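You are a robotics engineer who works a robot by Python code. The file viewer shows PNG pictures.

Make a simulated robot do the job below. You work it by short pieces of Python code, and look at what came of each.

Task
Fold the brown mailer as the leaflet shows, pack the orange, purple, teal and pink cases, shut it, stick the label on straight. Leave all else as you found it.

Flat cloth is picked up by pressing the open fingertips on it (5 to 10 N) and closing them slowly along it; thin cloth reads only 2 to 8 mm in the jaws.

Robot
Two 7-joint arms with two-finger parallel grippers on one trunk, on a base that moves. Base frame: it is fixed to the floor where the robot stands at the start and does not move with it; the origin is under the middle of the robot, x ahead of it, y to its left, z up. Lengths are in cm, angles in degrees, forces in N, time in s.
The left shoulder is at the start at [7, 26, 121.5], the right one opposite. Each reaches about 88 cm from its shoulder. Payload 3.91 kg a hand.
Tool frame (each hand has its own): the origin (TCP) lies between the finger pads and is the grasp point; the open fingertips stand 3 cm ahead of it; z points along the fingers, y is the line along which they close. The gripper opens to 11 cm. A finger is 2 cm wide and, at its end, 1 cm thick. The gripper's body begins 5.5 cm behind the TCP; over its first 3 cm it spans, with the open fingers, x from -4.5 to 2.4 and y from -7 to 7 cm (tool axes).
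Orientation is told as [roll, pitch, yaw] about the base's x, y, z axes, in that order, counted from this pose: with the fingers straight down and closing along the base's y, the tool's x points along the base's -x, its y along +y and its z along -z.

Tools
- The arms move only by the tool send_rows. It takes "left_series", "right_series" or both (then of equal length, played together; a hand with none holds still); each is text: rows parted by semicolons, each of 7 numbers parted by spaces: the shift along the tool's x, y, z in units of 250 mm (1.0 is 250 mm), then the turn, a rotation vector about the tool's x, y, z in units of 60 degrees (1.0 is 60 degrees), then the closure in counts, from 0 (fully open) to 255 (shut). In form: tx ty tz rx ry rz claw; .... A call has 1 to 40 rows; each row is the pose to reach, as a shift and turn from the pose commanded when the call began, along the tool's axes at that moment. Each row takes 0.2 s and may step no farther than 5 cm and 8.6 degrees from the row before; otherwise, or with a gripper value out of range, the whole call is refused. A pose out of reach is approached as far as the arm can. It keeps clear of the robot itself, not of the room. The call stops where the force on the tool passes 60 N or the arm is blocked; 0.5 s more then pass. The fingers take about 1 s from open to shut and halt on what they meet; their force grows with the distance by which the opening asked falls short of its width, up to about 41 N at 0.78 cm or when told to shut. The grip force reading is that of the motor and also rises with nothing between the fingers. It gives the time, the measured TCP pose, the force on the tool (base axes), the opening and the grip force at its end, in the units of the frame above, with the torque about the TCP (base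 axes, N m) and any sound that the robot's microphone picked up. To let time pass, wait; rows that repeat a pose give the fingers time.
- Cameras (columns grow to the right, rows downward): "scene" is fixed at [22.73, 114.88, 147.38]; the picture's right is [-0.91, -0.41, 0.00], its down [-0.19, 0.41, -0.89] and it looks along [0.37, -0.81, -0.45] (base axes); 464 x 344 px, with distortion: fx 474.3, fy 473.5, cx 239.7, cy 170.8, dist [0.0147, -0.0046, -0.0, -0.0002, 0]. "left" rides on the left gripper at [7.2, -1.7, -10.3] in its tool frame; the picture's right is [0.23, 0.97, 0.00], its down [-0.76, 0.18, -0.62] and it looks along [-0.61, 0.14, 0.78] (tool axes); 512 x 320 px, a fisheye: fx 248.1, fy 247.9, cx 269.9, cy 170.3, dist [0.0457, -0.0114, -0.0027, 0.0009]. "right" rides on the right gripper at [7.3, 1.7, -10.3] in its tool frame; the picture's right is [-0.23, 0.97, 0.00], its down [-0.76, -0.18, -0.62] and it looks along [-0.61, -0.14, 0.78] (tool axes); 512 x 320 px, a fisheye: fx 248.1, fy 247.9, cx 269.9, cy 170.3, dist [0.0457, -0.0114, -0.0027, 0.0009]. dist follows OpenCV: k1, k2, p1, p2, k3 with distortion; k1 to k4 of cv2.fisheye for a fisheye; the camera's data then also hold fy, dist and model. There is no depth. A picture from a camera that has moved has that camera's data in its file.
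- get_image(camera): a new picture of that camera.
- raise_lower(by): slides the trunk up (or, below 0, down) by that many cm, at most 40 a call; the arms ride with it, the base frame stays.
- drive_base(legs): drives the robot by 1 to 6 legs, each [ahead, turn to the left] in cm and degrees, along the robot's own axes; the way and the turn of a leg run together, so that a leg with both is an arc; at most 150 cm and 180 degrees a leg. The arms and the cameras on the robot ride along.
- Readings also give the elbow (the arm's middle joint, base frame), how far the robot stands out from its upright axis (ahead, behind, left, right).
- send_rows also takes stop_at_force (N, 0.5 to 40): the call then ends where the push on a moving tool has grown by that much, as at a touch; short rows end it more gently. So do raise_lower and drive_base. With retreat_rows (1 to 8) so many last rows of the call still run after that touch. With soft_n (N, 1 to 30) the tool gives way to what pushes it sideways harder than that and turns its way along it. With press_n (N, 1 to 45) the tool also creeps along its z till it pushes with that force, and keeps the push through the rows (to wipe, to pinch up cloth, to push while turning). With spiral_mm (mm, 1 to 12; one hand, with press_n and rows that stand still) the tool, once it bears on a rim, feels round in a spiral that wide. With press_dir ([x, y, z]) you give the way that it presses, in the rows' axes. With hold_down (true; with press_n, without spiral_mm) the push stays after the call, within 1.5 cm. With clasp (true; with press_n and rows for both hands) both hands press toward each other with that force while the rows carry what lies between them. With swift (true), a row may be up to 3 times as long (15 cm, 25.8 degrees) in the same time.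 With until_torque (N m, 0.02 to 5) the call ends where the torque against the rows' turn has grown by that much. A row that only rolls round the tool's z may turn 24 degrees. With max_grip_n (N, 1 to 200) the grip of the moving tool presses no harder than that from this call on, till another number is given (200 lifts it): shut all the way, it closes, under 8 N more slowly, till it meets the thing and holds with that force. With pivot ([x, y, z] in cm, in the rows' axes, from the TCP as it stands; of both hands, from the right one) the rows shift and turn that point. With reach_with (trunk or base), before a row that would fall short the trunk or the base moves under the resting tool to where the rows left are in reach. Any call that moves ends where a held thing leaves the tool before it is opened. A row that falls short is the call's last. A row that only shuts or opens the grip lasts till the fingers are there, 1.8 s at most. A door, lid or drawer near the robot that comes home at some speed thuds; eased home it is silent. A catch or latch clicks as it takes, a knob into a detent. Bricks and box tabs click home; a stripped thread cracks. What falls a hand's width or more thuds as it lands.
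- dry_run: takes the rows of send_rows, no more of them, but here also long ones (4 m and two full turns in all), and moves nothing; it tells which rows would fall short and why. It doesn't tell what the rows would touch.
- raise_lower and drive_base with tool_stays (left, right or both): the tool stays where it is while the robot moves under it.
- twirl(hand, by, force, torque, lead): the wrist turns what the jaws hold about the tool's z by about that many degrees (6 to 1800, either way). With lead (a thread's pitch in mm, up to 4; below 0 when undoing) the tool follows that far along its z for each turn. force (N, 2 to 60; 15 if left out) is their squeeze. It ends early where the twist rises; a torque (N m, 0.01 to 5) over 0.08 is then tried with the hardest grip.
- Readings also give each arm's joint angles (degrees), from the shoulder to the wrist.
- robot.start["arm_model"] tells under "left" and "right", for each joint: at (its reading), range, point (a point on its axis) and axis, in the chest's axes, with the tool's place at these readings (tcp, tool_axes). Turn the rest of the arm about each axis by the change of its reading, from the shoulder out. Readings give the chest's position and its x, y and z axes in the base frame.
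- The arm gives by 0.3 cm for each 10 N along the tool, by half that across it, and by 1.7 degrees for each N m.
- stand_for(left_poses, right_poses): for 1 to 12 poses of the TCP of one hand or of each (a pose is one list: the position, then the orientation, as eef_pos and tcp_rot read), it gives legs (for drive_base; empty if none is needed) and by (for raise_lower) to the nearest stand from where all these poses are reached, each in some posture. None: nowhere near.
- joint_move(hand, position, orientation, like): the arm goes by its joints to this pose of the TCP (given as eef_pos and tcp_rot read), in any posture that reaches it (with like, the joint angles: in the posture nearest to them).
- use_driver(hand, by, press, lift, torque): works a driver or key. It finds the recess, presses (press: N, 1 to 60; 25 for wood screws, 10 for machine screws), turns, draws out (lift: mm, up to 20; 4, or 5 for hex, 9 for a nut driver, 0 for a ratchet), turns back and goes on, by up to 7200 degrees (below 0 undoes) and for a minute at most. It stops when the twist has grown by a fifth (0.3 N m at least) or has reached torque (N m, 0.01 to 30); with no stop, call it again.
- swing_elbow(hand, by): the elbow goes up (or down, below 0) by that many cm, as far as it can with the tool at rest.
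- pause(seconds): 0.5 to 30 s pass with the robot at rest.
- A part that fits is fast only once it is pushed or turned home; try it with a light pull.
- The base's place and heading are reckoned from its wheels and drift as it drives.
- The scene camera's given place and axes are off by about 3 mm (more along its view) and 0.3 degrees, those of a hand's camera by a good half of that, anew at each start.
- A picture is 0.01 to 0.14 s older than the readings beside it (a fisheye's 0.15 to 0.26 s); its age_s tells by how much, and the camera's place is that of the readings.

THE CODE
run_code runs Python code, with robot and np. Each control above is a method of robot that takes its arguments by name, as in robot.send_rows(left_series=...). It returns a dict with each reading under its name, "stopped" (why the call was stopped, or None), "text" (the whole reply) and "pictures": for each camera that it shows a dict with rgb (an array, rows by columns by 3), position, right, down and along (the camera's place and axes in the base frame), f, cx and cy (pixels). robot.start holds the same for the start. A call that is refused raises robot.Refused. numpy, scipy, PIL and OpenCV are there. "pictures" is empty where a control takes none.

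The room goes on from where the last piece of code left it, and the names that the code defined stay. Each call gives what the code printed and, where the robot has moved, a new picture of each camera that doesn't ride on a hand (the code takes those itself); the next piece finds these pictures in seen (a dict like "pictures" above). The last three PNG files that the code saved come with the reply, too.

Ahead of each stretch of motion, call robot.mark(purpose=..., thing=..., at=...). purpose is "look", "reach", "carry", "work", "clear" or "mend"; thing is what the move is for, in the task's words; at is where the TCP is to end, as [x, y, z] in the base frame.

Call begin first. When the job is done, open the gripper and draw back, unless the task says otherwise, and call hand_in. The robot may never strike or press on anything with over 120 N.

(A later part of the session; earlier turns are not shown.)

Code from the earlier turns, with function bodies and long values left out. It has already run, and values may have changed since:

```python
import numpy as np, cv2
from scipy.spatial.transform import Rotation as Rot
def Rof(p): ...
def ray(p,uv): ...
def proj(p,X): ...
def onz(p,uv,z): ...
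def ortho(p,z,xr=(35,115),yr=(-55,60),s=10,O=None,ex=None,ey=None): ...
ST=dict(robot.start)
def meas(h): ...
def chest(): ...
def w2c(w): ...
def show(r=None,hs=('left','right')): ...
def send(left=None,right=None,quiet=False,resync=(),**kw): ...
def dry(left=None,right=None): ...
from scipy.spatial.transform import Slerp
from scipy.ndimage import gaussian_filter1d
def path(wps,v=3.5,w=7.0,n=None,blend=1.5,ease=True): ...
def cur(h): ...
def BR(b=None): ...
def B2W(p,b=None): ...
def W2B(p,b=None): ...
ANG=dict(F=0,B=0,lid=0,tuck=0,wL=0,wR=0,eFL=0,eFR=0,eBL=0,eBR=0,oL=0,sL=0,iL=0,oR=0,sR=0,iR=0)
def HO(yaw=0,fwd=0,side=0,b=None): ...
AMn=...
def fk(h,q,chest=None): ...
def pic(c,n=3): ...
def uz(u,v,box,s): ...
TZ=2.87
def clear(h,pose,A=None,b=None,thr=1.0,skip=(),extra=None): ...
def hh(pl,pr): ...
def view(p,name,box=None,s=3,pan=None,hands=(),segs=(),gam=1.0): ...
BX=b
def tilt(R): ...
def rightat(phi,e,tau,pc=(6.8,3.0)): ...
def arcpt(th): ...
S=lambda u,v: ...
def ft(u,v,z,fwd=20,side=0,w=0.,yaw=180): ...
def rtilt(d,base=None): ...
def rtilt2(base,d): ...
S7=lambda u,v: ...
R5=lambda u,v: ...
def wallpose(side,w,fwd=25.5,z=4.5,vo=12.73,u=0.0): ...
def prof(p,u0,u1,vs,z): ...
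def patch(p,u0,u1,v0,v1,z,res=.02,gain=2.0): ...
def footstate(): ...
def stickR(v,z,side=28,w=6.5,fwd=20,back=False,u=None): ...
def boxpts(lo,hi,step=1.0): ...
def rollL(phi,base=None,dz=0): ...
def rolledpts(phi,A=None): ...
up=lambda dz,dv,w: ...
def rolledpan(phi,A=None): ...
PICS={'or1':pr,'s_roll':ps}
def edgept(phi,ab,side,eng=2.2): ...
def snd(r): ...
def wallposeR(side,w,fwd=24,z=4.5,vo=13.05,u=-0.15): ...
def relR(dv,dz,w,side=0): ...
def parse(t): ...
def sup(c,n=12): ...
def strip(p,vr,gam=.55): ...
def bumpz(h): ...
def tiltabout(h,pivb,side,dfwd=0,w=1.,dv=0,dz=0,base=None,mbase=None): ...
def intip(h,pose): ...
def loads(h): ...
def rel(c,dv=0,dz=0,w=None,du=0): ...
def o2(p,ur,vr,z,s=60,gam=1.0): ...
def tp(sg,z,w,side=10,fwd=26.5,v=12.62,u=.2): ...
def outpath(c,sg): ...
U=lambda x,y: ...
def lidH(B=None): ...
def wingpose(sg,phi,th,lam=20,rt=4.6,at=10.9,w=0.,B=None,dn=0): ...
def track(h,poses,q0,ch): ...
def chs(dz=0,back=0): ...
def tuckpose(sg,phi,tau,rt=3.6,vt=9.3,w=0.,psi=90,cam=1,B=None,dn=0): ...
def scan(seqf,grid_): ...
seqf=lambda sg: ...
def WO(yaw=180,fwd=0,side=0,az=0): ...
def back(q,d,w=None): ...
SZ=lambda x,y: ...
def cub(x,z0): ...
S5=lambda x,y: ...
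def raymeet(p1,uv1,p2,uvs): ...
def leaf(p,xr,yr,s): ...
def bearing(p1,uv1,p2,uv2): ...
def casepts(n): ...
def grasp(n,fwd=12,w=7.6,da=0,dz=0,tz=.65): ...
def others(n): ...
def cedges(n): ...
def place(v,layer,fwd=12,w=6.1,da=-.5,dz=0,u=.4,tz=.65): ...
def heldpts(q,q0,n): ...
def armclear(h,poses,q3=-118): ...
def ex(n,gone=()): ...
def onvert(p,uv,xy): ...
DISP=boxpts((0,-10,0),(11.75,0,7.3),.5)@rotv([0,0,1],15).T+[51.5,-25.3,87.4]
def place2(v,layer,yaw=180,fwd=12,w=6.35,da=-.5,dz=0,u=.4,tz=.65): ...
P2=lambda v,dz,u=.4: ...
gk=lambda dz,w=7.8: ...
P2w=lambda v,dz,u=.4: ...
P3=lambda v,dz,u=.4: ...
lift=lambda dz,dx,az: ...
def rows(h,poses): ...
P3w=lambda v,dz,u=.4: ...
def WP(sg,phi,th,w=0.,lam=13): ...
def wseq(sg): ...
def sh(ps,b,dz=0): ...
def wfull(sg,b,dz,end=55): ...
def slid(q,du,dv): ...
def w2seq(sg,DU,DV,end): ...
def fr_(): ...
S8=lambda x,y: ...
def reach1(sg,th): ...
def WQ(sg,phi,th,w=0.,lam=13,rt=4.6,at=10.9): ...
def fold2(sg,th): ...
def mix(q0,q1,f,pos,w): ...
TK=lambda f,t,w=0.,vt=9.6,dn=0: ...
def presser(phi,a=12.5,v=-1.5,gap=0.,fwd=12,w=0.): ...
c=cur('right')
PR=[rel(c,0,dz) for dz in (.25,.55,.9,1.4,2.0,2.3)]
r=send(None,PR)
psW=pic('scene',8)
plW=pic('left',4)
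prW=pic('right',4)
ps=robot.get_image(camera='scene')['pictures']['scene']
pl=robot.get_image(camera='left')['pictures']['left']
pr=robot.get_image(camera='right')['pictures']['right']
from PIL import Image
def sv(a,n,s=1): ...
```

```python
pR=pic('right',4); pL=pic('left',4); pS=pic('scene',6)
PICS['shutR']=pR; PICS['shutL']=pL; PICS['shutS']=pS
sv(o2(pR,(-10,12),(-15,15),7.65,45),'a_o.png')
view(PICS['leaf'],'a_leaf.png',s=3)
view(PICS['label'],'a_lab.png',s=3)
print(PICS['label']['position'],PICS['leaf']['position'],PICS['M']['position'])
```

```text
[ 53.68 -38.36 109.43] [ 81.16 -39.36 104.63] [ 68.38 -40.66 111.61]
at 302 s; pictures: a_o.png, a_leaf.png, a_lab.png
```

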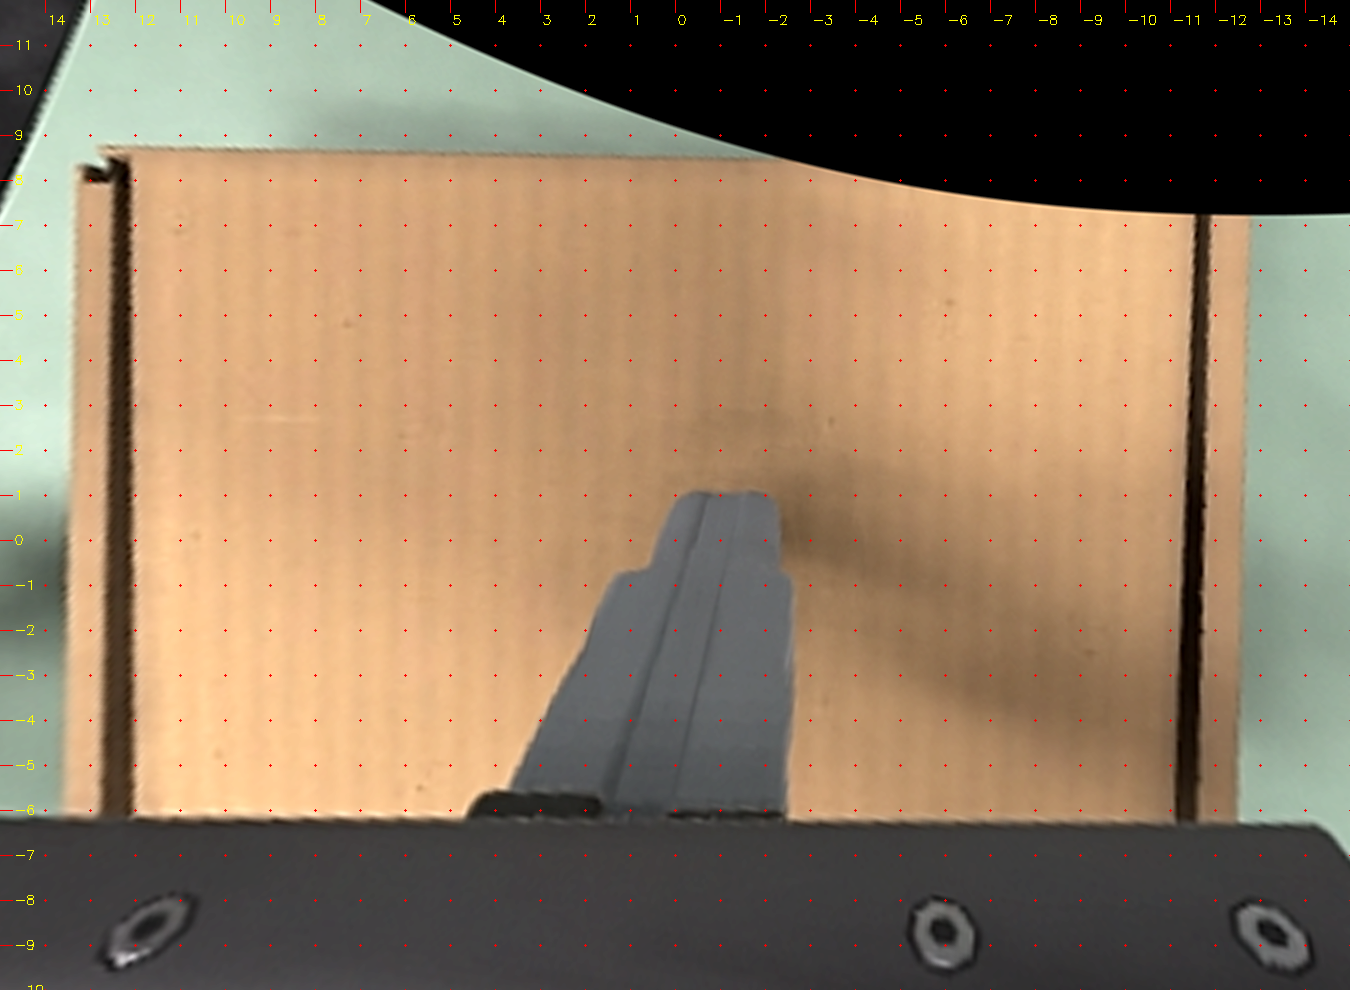

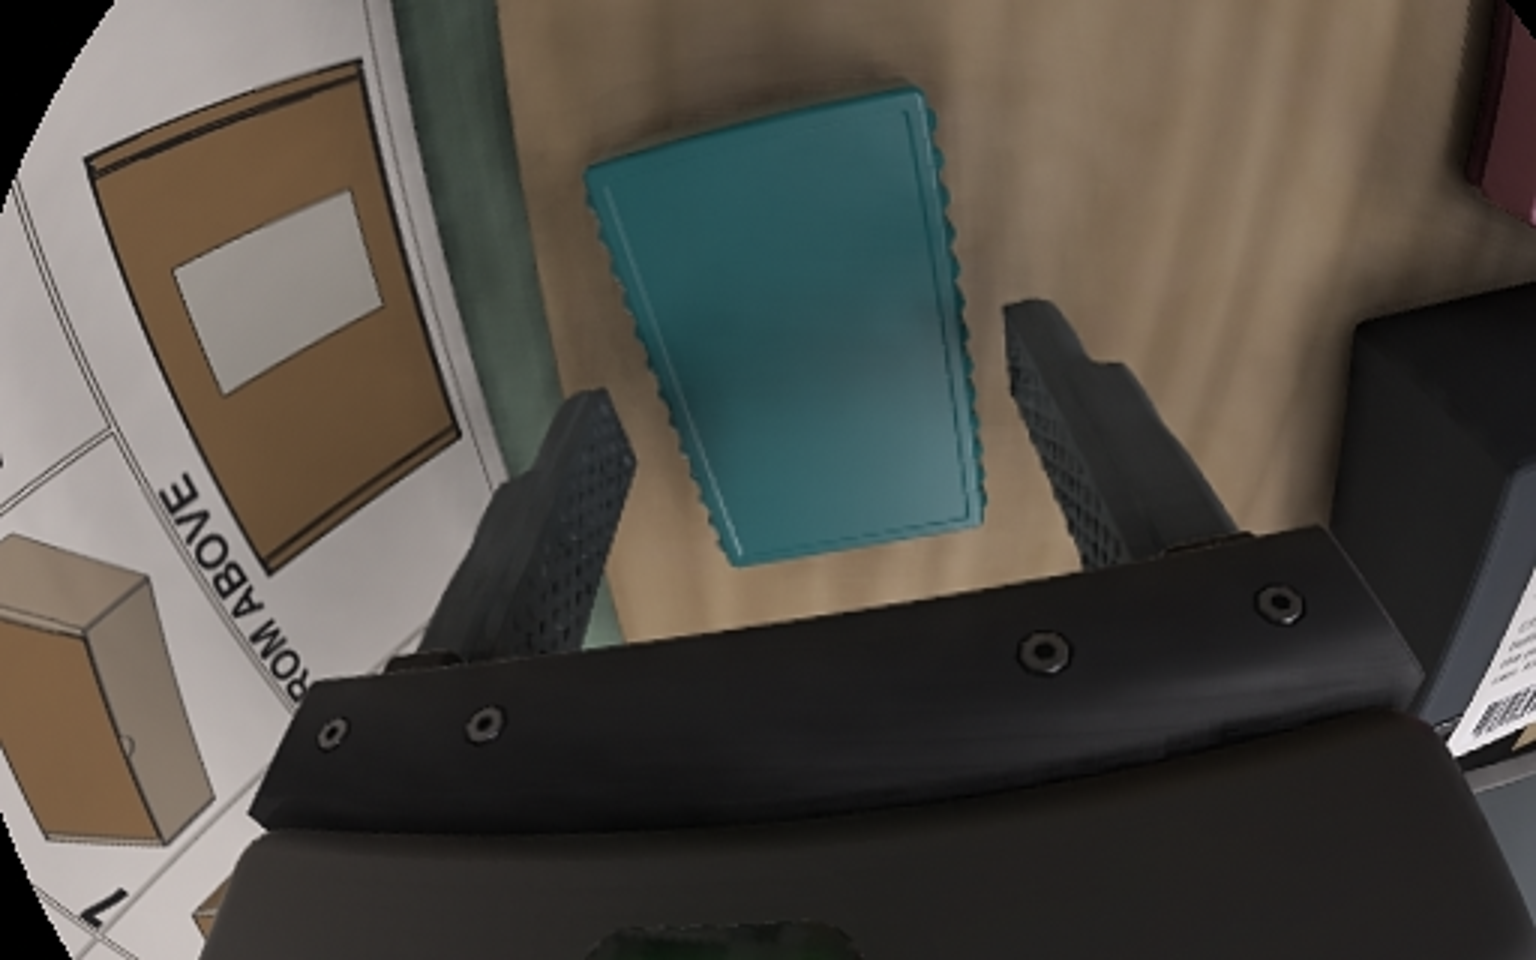

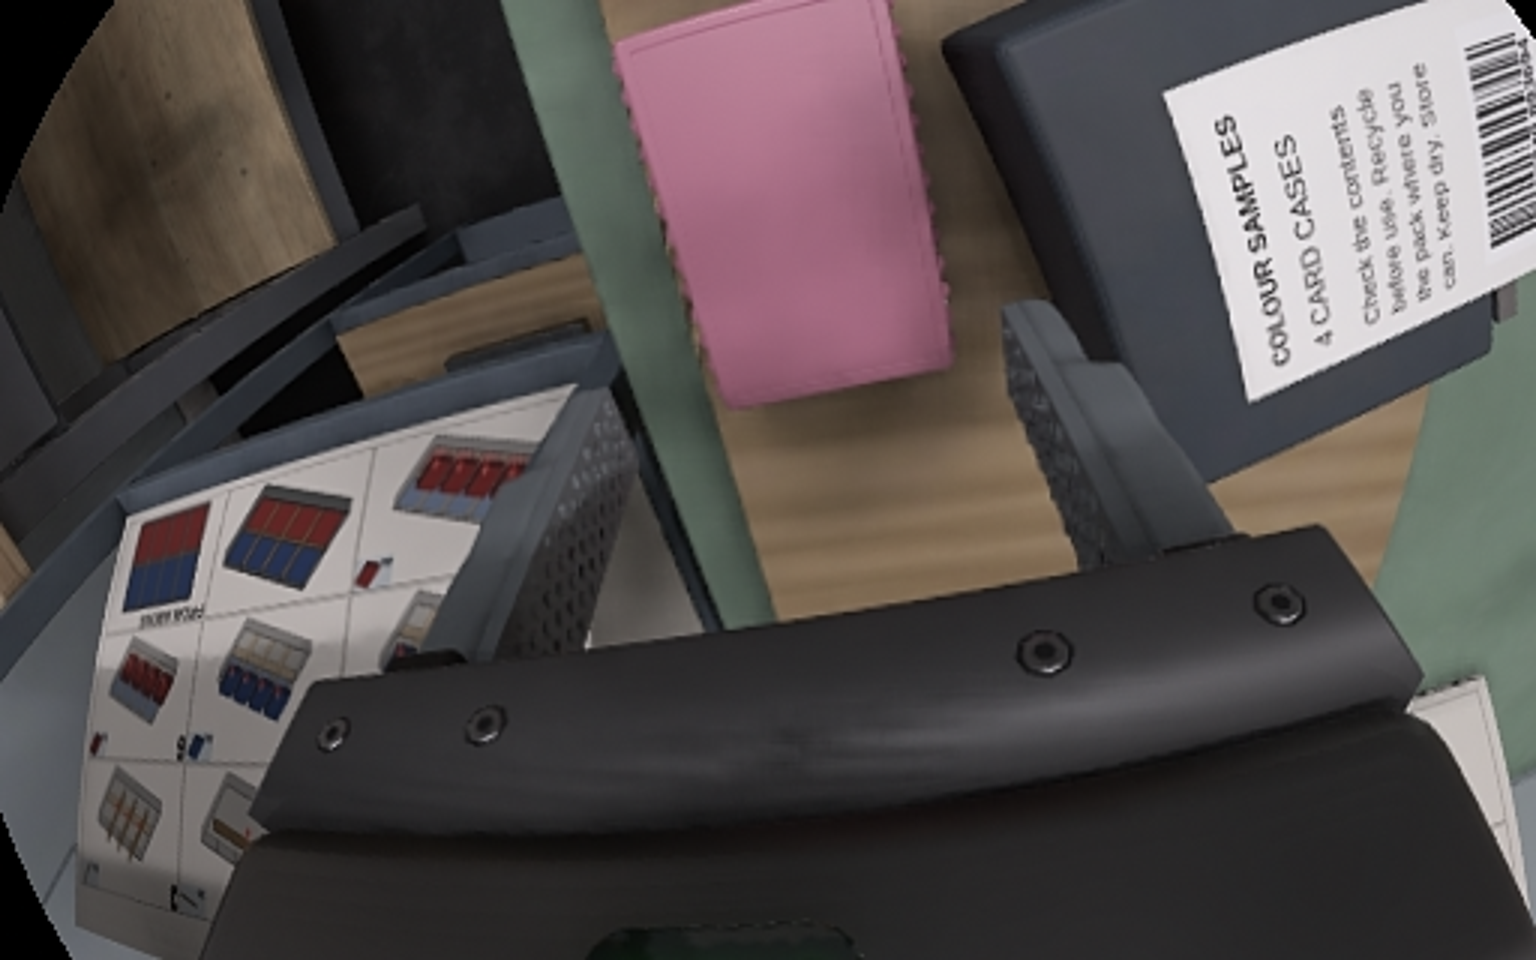

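```python
view(PICS['M'],'a_m.png',s=3)
view(pS,'a_s.png',box=(290,95,350,150),s=16)
view(pL,'a_l.png',box=(305,48,375,110),s=14)
# leaflet panel by homography
pf=PICS['leaf']
def nrm(p,uv):
    d=ray(p,np.array(uv,float))@Rof(p).T; return d[...,:2]/d[...,2:]
bc=np.array([U(269,575),U(85,158),U(360,60),U(461,437)]) # TL,TR,BR,BL
lc=np.array([U(223,396),U(174,268),U(350,190),U(383,305)])
H=cv2.getPerspectiveTransform(nrm(pf,bc).astype('f4'),np.array([[8.3,13.05],[8.3,-13.05],[-8.3,-13.05],[-8.3,13.05]],'f4'))
q=cv2.perspectiveTransform(nrm(pf,lc)[None].astype('f4'),H)[0]; print(q.round(2),q.mean(0))
```

```text
[[ 5.76  1.79]
 [ 5.63 -5.86]
 [-5.77 -5.79]
 [-5.78  1.72]] [-0.04 -2.03]
at 302 s; pictures: a_m.png, a_s.png, a_l.png
```

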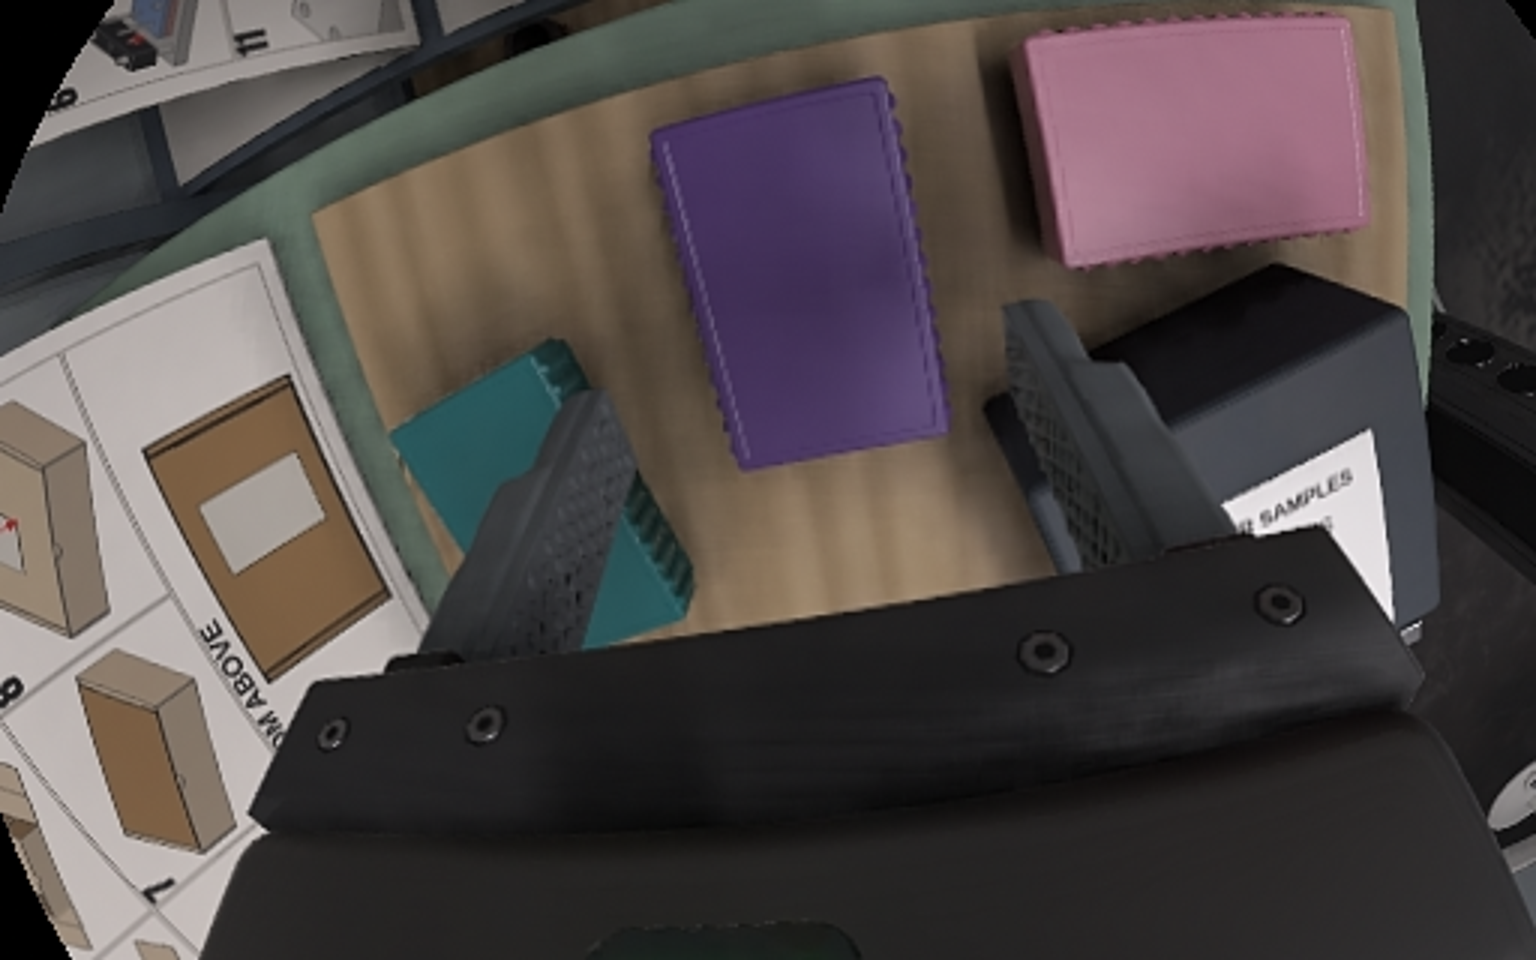

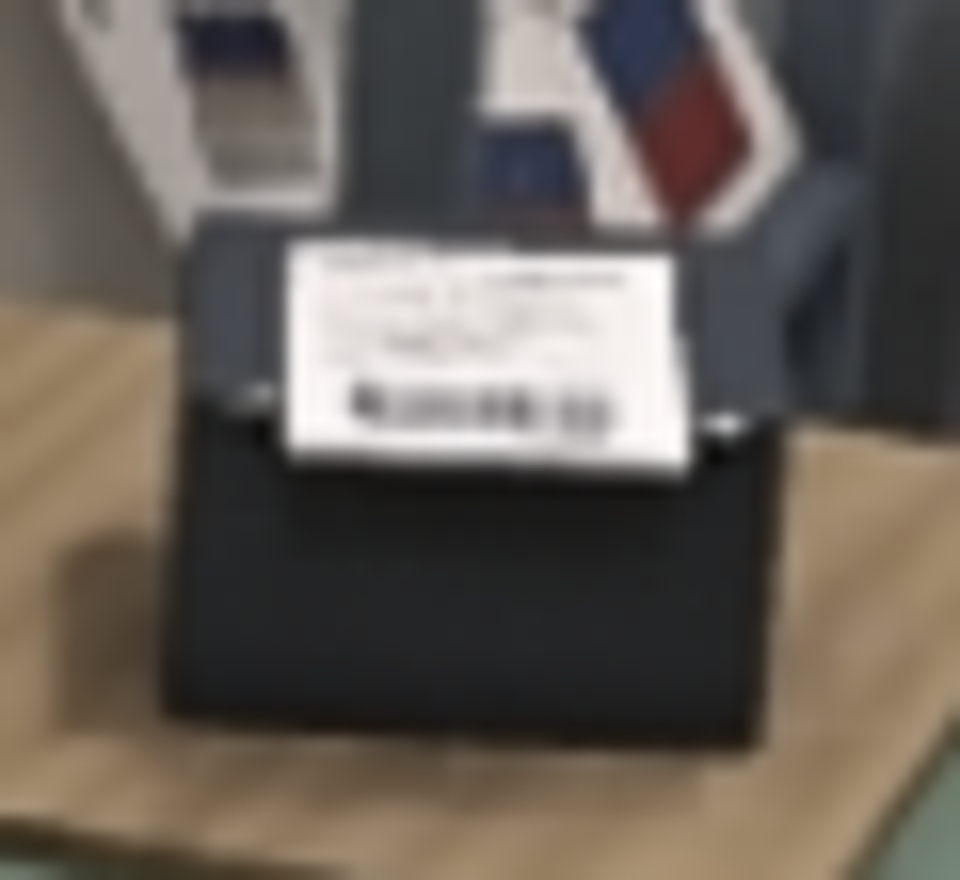

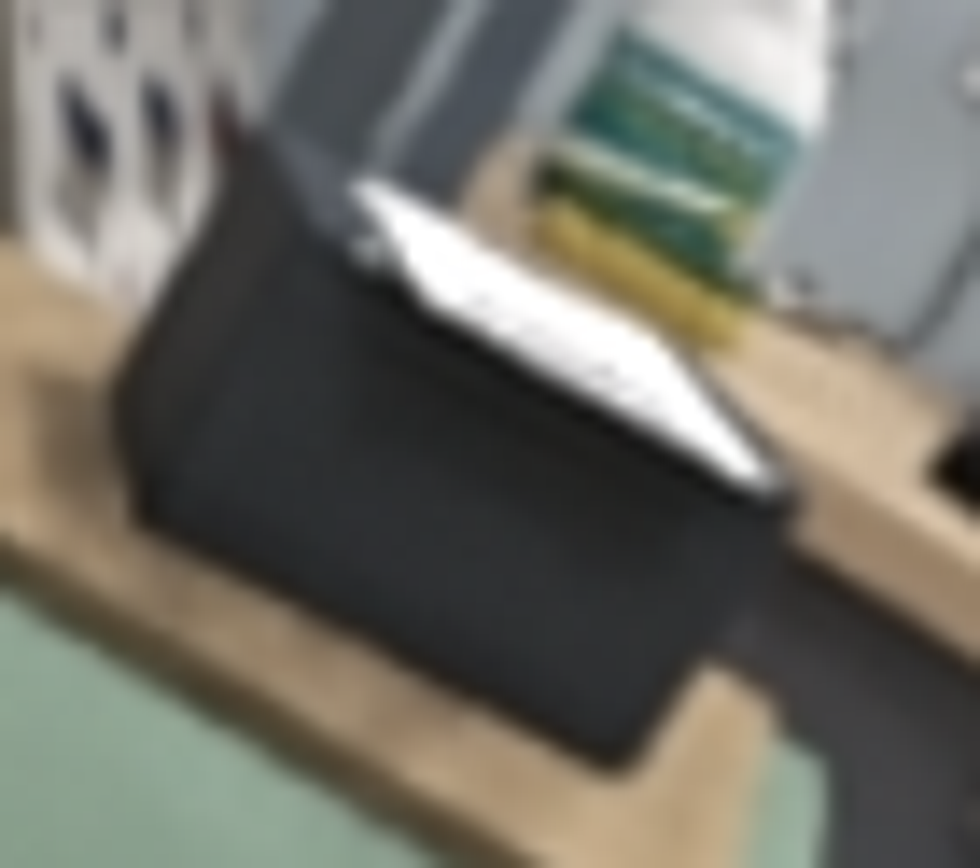

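```python
Hi=np.linalg.inv(H)
us=np.arange(12,-12,-1/40); vs=np.arange(16,-16,-1/40); Ug,Vg=np.meshgrid(us,vs,indexing='ij')
n_=np.stack([Ug,Vg,np.ones_like(Ug)],-1)@Hi.T; n_=n_/n_[...,2:]
Xw=pf['position']+n_@Rof(pf)*10
uv=proj(pf,Xw).astype('f4'); sv((255*(cv2.remap(pf['rgb'].astype('uint8'),uv[...,0],uv[...,1],cv2.INTER_CUBIC)/255.)**.7).astype('uint8'),'a_leaf.png')
from scipy.optimize import least_squares
pb=PICS['label']; pM=PICS['M']
bS=(290,95,350,150); bL=(305,48,375,110)
# corners: 0 rear far(+x), 1 rear near(-x), 2 front near, 3 front far
obs=[(pb,0,U(1249,403)),(pb,1,U(1163,91)),(pM,1,U(1372,429)),
     (pS,0,uz(288,240,bS,16)),(pS,1,uz(672,255,bS,16)),(pS,2,uz(692,473,bS,16)),(pS,3,uz(286,457,bS,16)),
     (pL,0,uz(345,175,bL,14)),(pL,1,uz(640,325,bL,14)),(pL,2,uz(785,495,bL,14)),(pL,3,uz(430,310,bL,14))]
def labc(x,L=11.5,W=7.6):
    a=np.radians(x[3]); e=np.array([np.cos(a),np.sin(a),0]); f=np.array([np.sin(a),-np.cos(a),0]); c=np.array(x[:3])
    return np.array([c-e*L/2+f*W/2,c-e*L/2-f*W/2,c+e*L/2-f*W/2,c+e*L/2+f*W/2])
def res(x):
    C=labc(x[:4],x[4],x[5]); r=[proj(p,C[i])-np.array(uv) for p,i,uv in obs]
    r=np.concatenate(r)
    # side edges in the close pictures
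    for p,(i,j),uv in [(pb,(0,3),U(1500,282)),(pb,(1,2),U(1425,2)),(pM,(1,2),U(1394,615)),(pM,(0,1),U(1226,502))]:
        X=onz(p,np.array(uv),x[2]); d=C[j]-C[i]; d/=np.linalg.norm(d); r=np.r_[r,np.cross(d,X-C[i])[2]*12]
    return r
s=least_squares(res,[57.5,-25,95,105,11.5,7.6]); print(s.x.round(2),s.fun.round(1)); print(labc(s.x[:4],s.x[4],s.x[5]).round(2))
LAB=s.x.copy()
im=ortho(pb,LAB[2],(46,70),(-38,-14),40); sv(im.astype('uint8'),'a_lab.png')
for nme,uv in [('dispfront far',U(1493,345)),('bar',U(1497,322)),('bar',U(1518,313))]: print(nme,onz(pb,uv,LAB[2]-.1).round(2))
```

```text
[ 57.53 -24.94  94.86 106.17  12.37   7.65] [ 0.6 -0.7  0.6  0.2 -0.6 -1.1 -0.   0.5 -0.5  0.6 -0.3  0.5 -0.2  0.3  1.2 -0.7  1.5  0.5  0.3 -0.6  1.1 -1.4  0.8 -0.7  0.3 -0.7]
[[ 62.92 -29.82  94.86]
 [ 55.58 -31.95  94.86]
 [ 52.13 -20.07  94.86]
 [ 59.48 -17.94  94.86]]
dispfront far [ 62.47 -21.61  94.76]
bar [ 61.78 -21.64  94.76]
bar [ 61.59 -20.78  94.76]
at 302 s; pictures: a_leaf.png, a_lab.png
```

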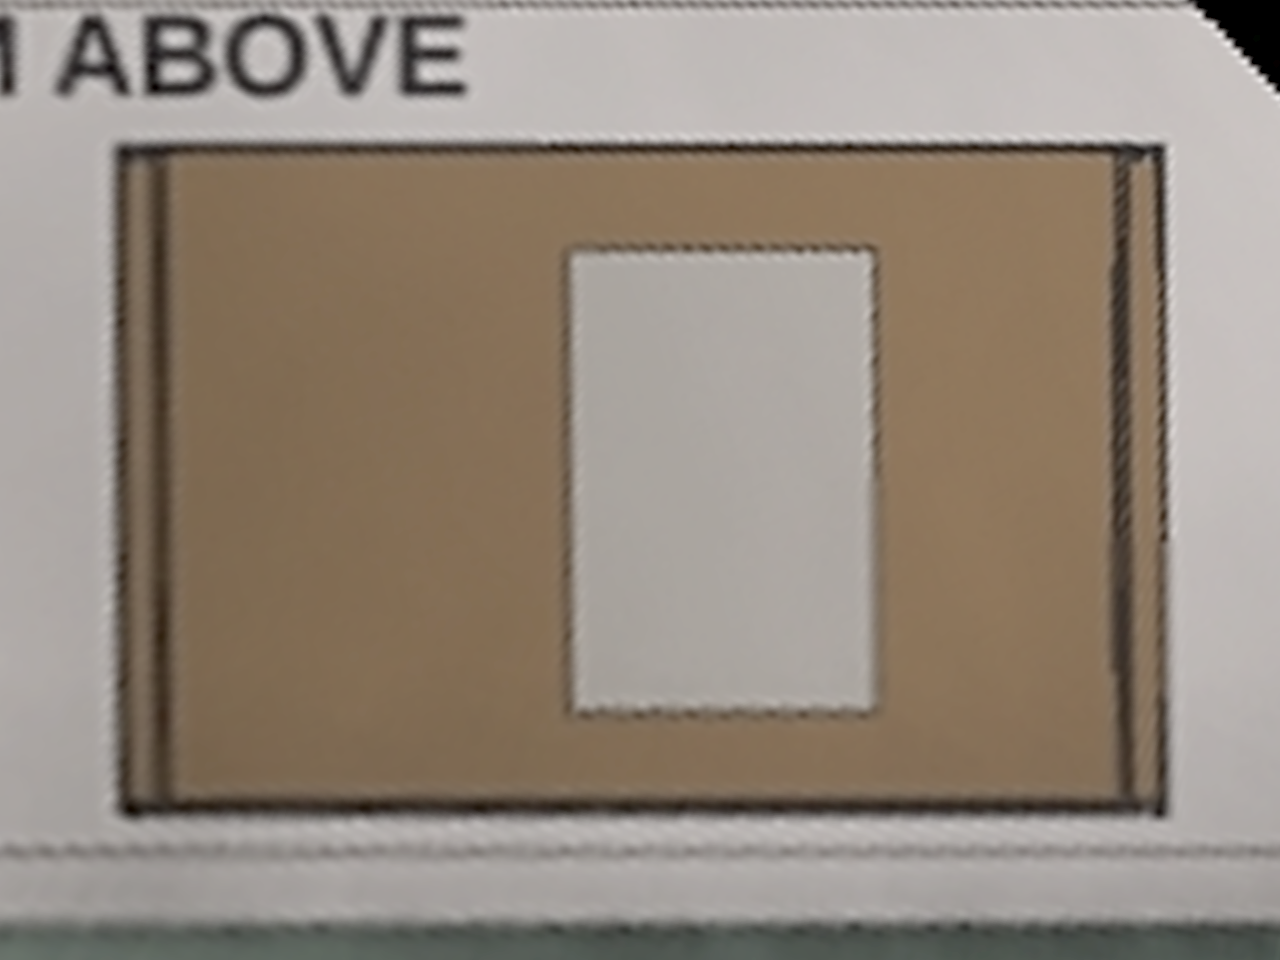

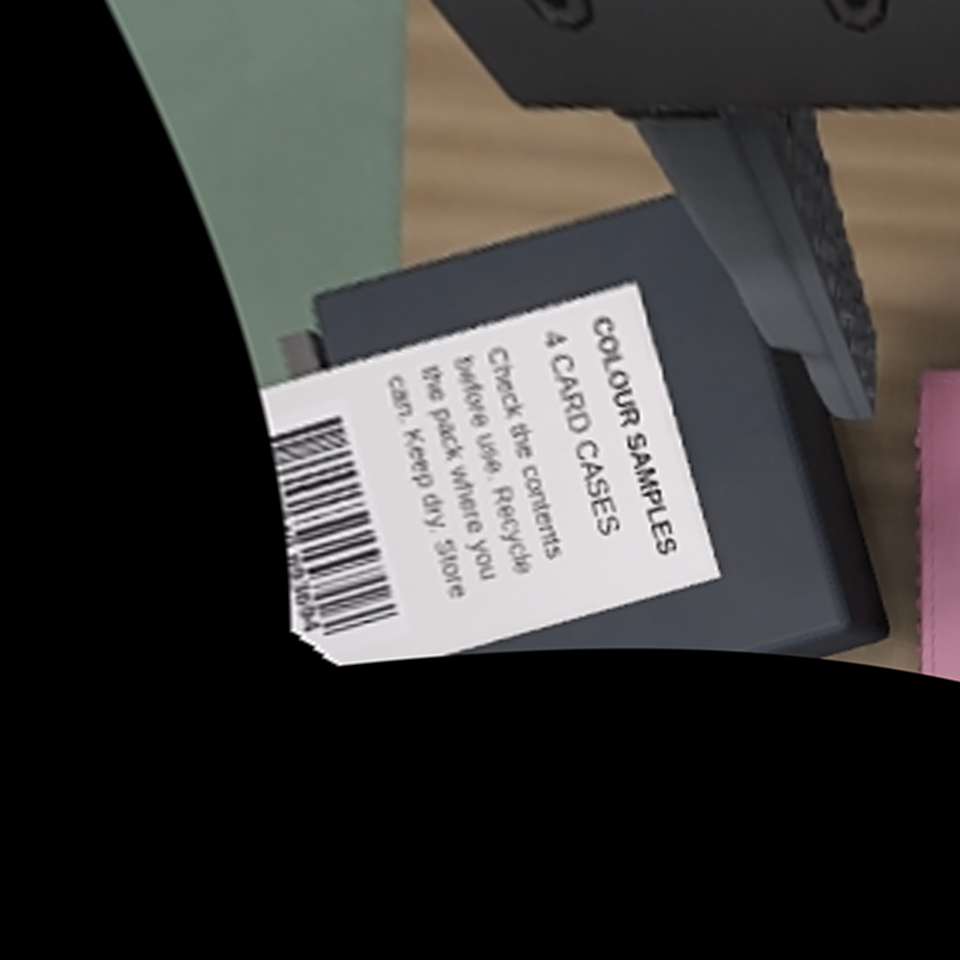

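```python
# refit lid outline from the right camera (side gaps and back edge)
s_=45; im=ortho(pR,BX['c'][2]+7.75,(-10,12),(-15,15),s_,np.r_[BX['c'][:2],0],BR()[:,0],BR()[:,1]).astype(float)
g=im[...,0]-im[...,1]; L_=im.mean(2)
def edge_v(u,v0,v1,sgn,A):
    y=int((12-u)*s_); x0,x1=int((15-v1)*s_),int((15-v0)*s_); pr_=gaussian_filter1d(A[y-4:y+5,x0:x1].mean(0),2,order=1)*sgn; i=pr_.argmax(); return 15-(x0+i)/s_
uu=np.arange(-5.5,7,.5)
lo=np.array([edge_v(u,13,14.5,1,g) for u in uu]); ro=np.array([edge_v(u,-13.5,-12.1,-1,g) for u in uu])
ll=np.array([edge_v(u,11.5,12.6,1,L_) for u in uu]); rl=np.array([edge_v(u,-12,-10.6,-1,L_) for u in uu])
for n,a in (('left outer',lo),('right outer',ro),('lid left',ll),('lid right',rl)):
    k=np.polyfit(uu,a,1); print(n,round(k[1],2),round(np.degrees(k[0]),2))
vv=np.arange(-1,11.5,.5); bk=[]
for v in vv:
    x=int((15-v)*s_); y0,y1=int((12-9.2)*s_),int((12-8)*s_); pr_=gaussian_filter1d(g[y0:y1,x-4:x+5].mean(1),2,order=1); bk.append(12-(y0+pr_.argmax())/s_)
k=np.polyfit(vv,bk,1); print('back',k[1].round(2),-np.degrees(k[0]).round(2))
print(AMn['left']['rg'].tolist())
def LH(az,pitch=0,sy=-1):
    a,p=np.radians(az),np.radians(pitch); z=np.array([np.cos(a)*np.cos(p),np.sin(a)*np.cos(p),-np.sin(p)]); y=sy*np.array([np.cos(a)*np.sin(p),np.sin(a)*np.sin(p),np.cos(p)]); return np.c_[np.cross(y,z),y,z]
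e=np.array([np.cos(np.radians(LAB[3])),np.sin(np.radians(LAB[3])),0]); FE=LAB[:3]+e*LAB[4]/2; print(FE)
for sy in (-1,1):
    Rg=LH(LAB[3]-180,0,sy); c0=cur('left')
    pre=(FE+e*(TZ+5),Rg,w2c(3)); gr=(FE+e*(TZ-2),Rg,w2c(3))
    Rp=LH(BX['yaw'],12,sy); pl_=(B2W([-3.1,-1.6,9.6])-Rp[:,2]*TZ,Rp,255)
    mid=(np.array([54,12,101.]),LH(-72,4,sy),w2c(3))
    P1=path([c0,mid,pre,gr]); P2=path([gr,(gr[0]+e*6+[0,0,3],Rg,255),(np.array([60,5,102.]),LH(-20,5,sy),255),pl_])
    tr=track('left',P1+P2,ST['left_joint angles'],chest())
    print('sy',sy)
    for i in list(range(0,len(tr),4))+[len(P1)-1,len(tr)-1]: print(i,tr[i][0].round(),round(tr[i][1],2),round(tr[i][2],1))
```

```text
left outer 13.38 -1.23
right outer -12.55 -1.16
lid left 11.97 0.32
lid right -11.24 -2.04
back 8.49 -1.11
[[-66.0, 170.0], [-23.0, 147.0], [-147.0, 147.0], [2.0, 144.0], [-84.0, 84.0], [-115.0, 115.0], [-172.0, 172.0]]
[ 55.8  -19.    94.86]
sy -1
0 [  76.   49. -123.   85.   38.   47.  -91.] 0.01 0.0
4 [  83.   44. -132.   95.   40.   36. -122.] 0.0 0.0
8 [  87.   38. -137.  104.   40.   25. -153.] 0.0 0.0
12 [  95.   25. -147.  106.   49.   15. -172.] 1.01 5.0
16 [  96.    9. -147.  102.   49.    6. -172.] 2.84 14.1
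20 [  89.  -11. -147.   91.   52.   -8. -172.] 2.18 10.7
24 [  82.  -23. -147.   76.   52.  -13. -172.] 0.66 3.7
28 [  96.  -15. -147.   99.   51.  -29. -172.] 1.7 8.8
32 [ 103.  -13. -147.  114.   50.  -63. -172.] 1.57 8.8
36 [ 105.  -11. -140.  117.   -2.  -92. -123.] 0.01 0.0
40 [  83.    6. -119.  108.    1. -100. -151.] 0.0 0.0
24 [  82.  -23. -147.   76.   52.  -13. -172.] 0.66 3.7
42 [  79.    7. -114.  103.    1. -102. -156.] 0.0 0.0
sy 1
0 [  76.   49. -122.   86.   36.   46.  -85.] 0.0 0.0
4 [  79.   47. -121.  101.   26.   32.  -66.] 0.0 0.0
8 [  79.   41. -117.  110.   20.   18.  -42.] 0.0 0.0
12 [  76.   30. -113.  113.   18.    6.  -23.] 0.0 0.0
16 [  67.   11. -112.  103.   21.   -1.  -27.] 0.0 0.0
20 [  62.   -7. -110.   84.   20.   -1.  -26.] 0.0 0.0
24 [  65.    2. -109.   98.   21.   -9.  -27.] 0.0 0.0
28 [  61.    9. -105.  112.   34.  -38.  -42.] 0.0 0.0
32 [ 51.   7. -98. 116.  68. -54. -79.] 0.0 0.0
36 [  35.   -2.  -77.  105.   84.  -48. -108.] 0.0 0.0
21 [  62.   -9. -109.   81.   19.   -1.  -26.] 0.0 0.0
39 [  30.   -8.  -64.   96.   84.  -41. -113.] 0.01 0.0
at 302 s; pictures: none, as the robot has not moved
```

```python
BXo=dict(BX)
cn=B2W([0,0.41,0]); BX['c']=cn; BX['yaw']=BXo['yaw']-1.17; print(BX)
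Rg=LH(LAB[3]-180,0,1); c0=cur('left')
pre=(FE+e*(TZ+4.5),Rg,w2c(3.2)); gr=(FE+e*(TZ-2),Rg,w2c(3.2))
Rm=Slerp([0,1],Rot.from_matrix([c0[1],Rg]))
w1=(np.array([54.5,30,100.]),Rm(.14).as_matrix(),w2c(1.5)); w2=(np.array([52.0,4,98.]),Rm(.85).as_matrix(),w2c(3.2))
PL=path([c0,w1,w2,pre],v=3.8,w=7.5,blend=4)
Rr=HO(180,10,0); rw=(B2W([4.5,-2.0,14.5])-Rr[:,2]*TZ,Rr,w2c(4.0))
PR=path([cur('right'),rw],n=8); PR=PR+[PR[-1]]*(len(PL)-len(PR))
print(len(PL),hh(PL,PR))
for i,q in enumerate(PL):
    c=clear('left',q,thr=1.5,extra={'disp':DISP})
    if c: print(i,c)
dry(PL,PR)
# lay pose
for pit in (8,14,20):
    Rp=LH(BX['yaw'],pit,1); pl_=(B2W([-3.4,-2,9.3])-Rp[:,2]*TZ,Rp,255)
    P2=path([gr,(gr[0]+e*6+[0,0,3],Rg,255),(np.array([60,5,102.]),LH(-20,5,1),255),pl_])
    tr=track('left',PL+[gr]+P2,ST['left_joint angles'],chest()); q=tr[-1][0]; print(pit,q.round(),tr[-1][1:],fk('left',q,chest())[2][[3,5]].round())
    dry([pre,gr,(gr[0]+e*6+[0,0,3],Rg,255),(np.array([60,5,102.]),LH(-20,5,1),255),pl_])
```

```text
{'c': array([71.39, 23.41, 86.44]), 'yaw': np.float64(21.283934877871992)}
16 [12.4, 11.7, 12.2, 12.8, 13.4, 12.3, 12.5, 12.7, 13.2, 14.6, 16.1, 17.5, 19.1, 21.1, 22.8, 23.1]
0 ['tip-/oL:1.4', 'tip-/sL:1.4']
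every row is in reach
8 [  31.   -5.  -69.   96.   84.  -39. -107.] (np.float64(0.010052862468757478), np.float64(0.009809810623523254)) [[31. 28. 90.]
 [49. 12. 99.]]
every row is in reach
14 [  29.   -8.  -63.   98.   84.  -43. -115.] (np.float64(0.01305792499096502), np.float64(0.012557311240226833)) [[ 30.  26.  90.]
 [ 49.  13. 101.]]
every row is in reach
20 [  27.  -13.  -54.   99.   84.  -46. -125.] (np.float64(0.01704728118786779), np.float64(0.016730088774328748)) [[ 30.  22.  90.]
 [ 50.  13. 103.]]
left hand would fall short: row 5 (row 5: the arm would meet the robot's body; short by 2.8 cm and 7.0 degrees; another posture of the arm reaches the last pose; with reach_with the robot looks for a place from which the rows are in reach)
at 302 s; pictures: scene
```

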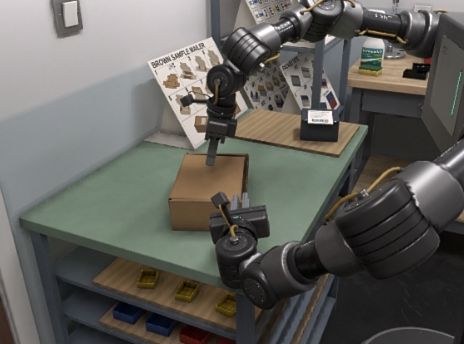

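```python
robot.mark(purpose='reach',thing='label',at=[round(float(x),1) for x in gr[0]])
r=send(PL,PR); snd(r); fr_()
pL=pic('left',4); pR=pic('right',4); pS=pic('scene',4)
C=labc(LAB[:4],LAB[4],LAB[5])
view(pL,'a_l.png',s=3,segs=[(C[i],C[(i+1)%4]) for i in range(4)]); view(pR,'a_r.png',s=3); view(pS,'a_s.png',s=3)
```

```text
t 305.6 stopped: None
left pos [53.86, -11.9, 95.25] rot [89.9, -0.4, -164.0] F [-0.3, 0.9, 0.3] T [0.01, 0.04, 0.03] w 3.26 g 0.1 q [62.8, 1.2, -109.5, 93.3, 19.4, -1.9, -27.9]
right pos [75.7, 22.96, 103.79] rot [0.0, 10.2, -158.4] F [0.5, 0.1, 0.1] T [-0.01, -0.01, -0.04] w 4.01 g 0.1 q [107.4, -23.5, -146.7, 32.7, -52.4, 51.8, -23.9]
SOUND: []
left [ 0.11 -0.02  0.39] [0.  0.9 0.3] [0.02 0.03 0.03] 3.26
right [-0.15  0.02  0.02] [ 0.5 -0.1  0.1] [-0.01 -0.01 -0.04] 4.01
at 306 s; pictures: scene, a_l.png, a_r.png, a_s.png
```

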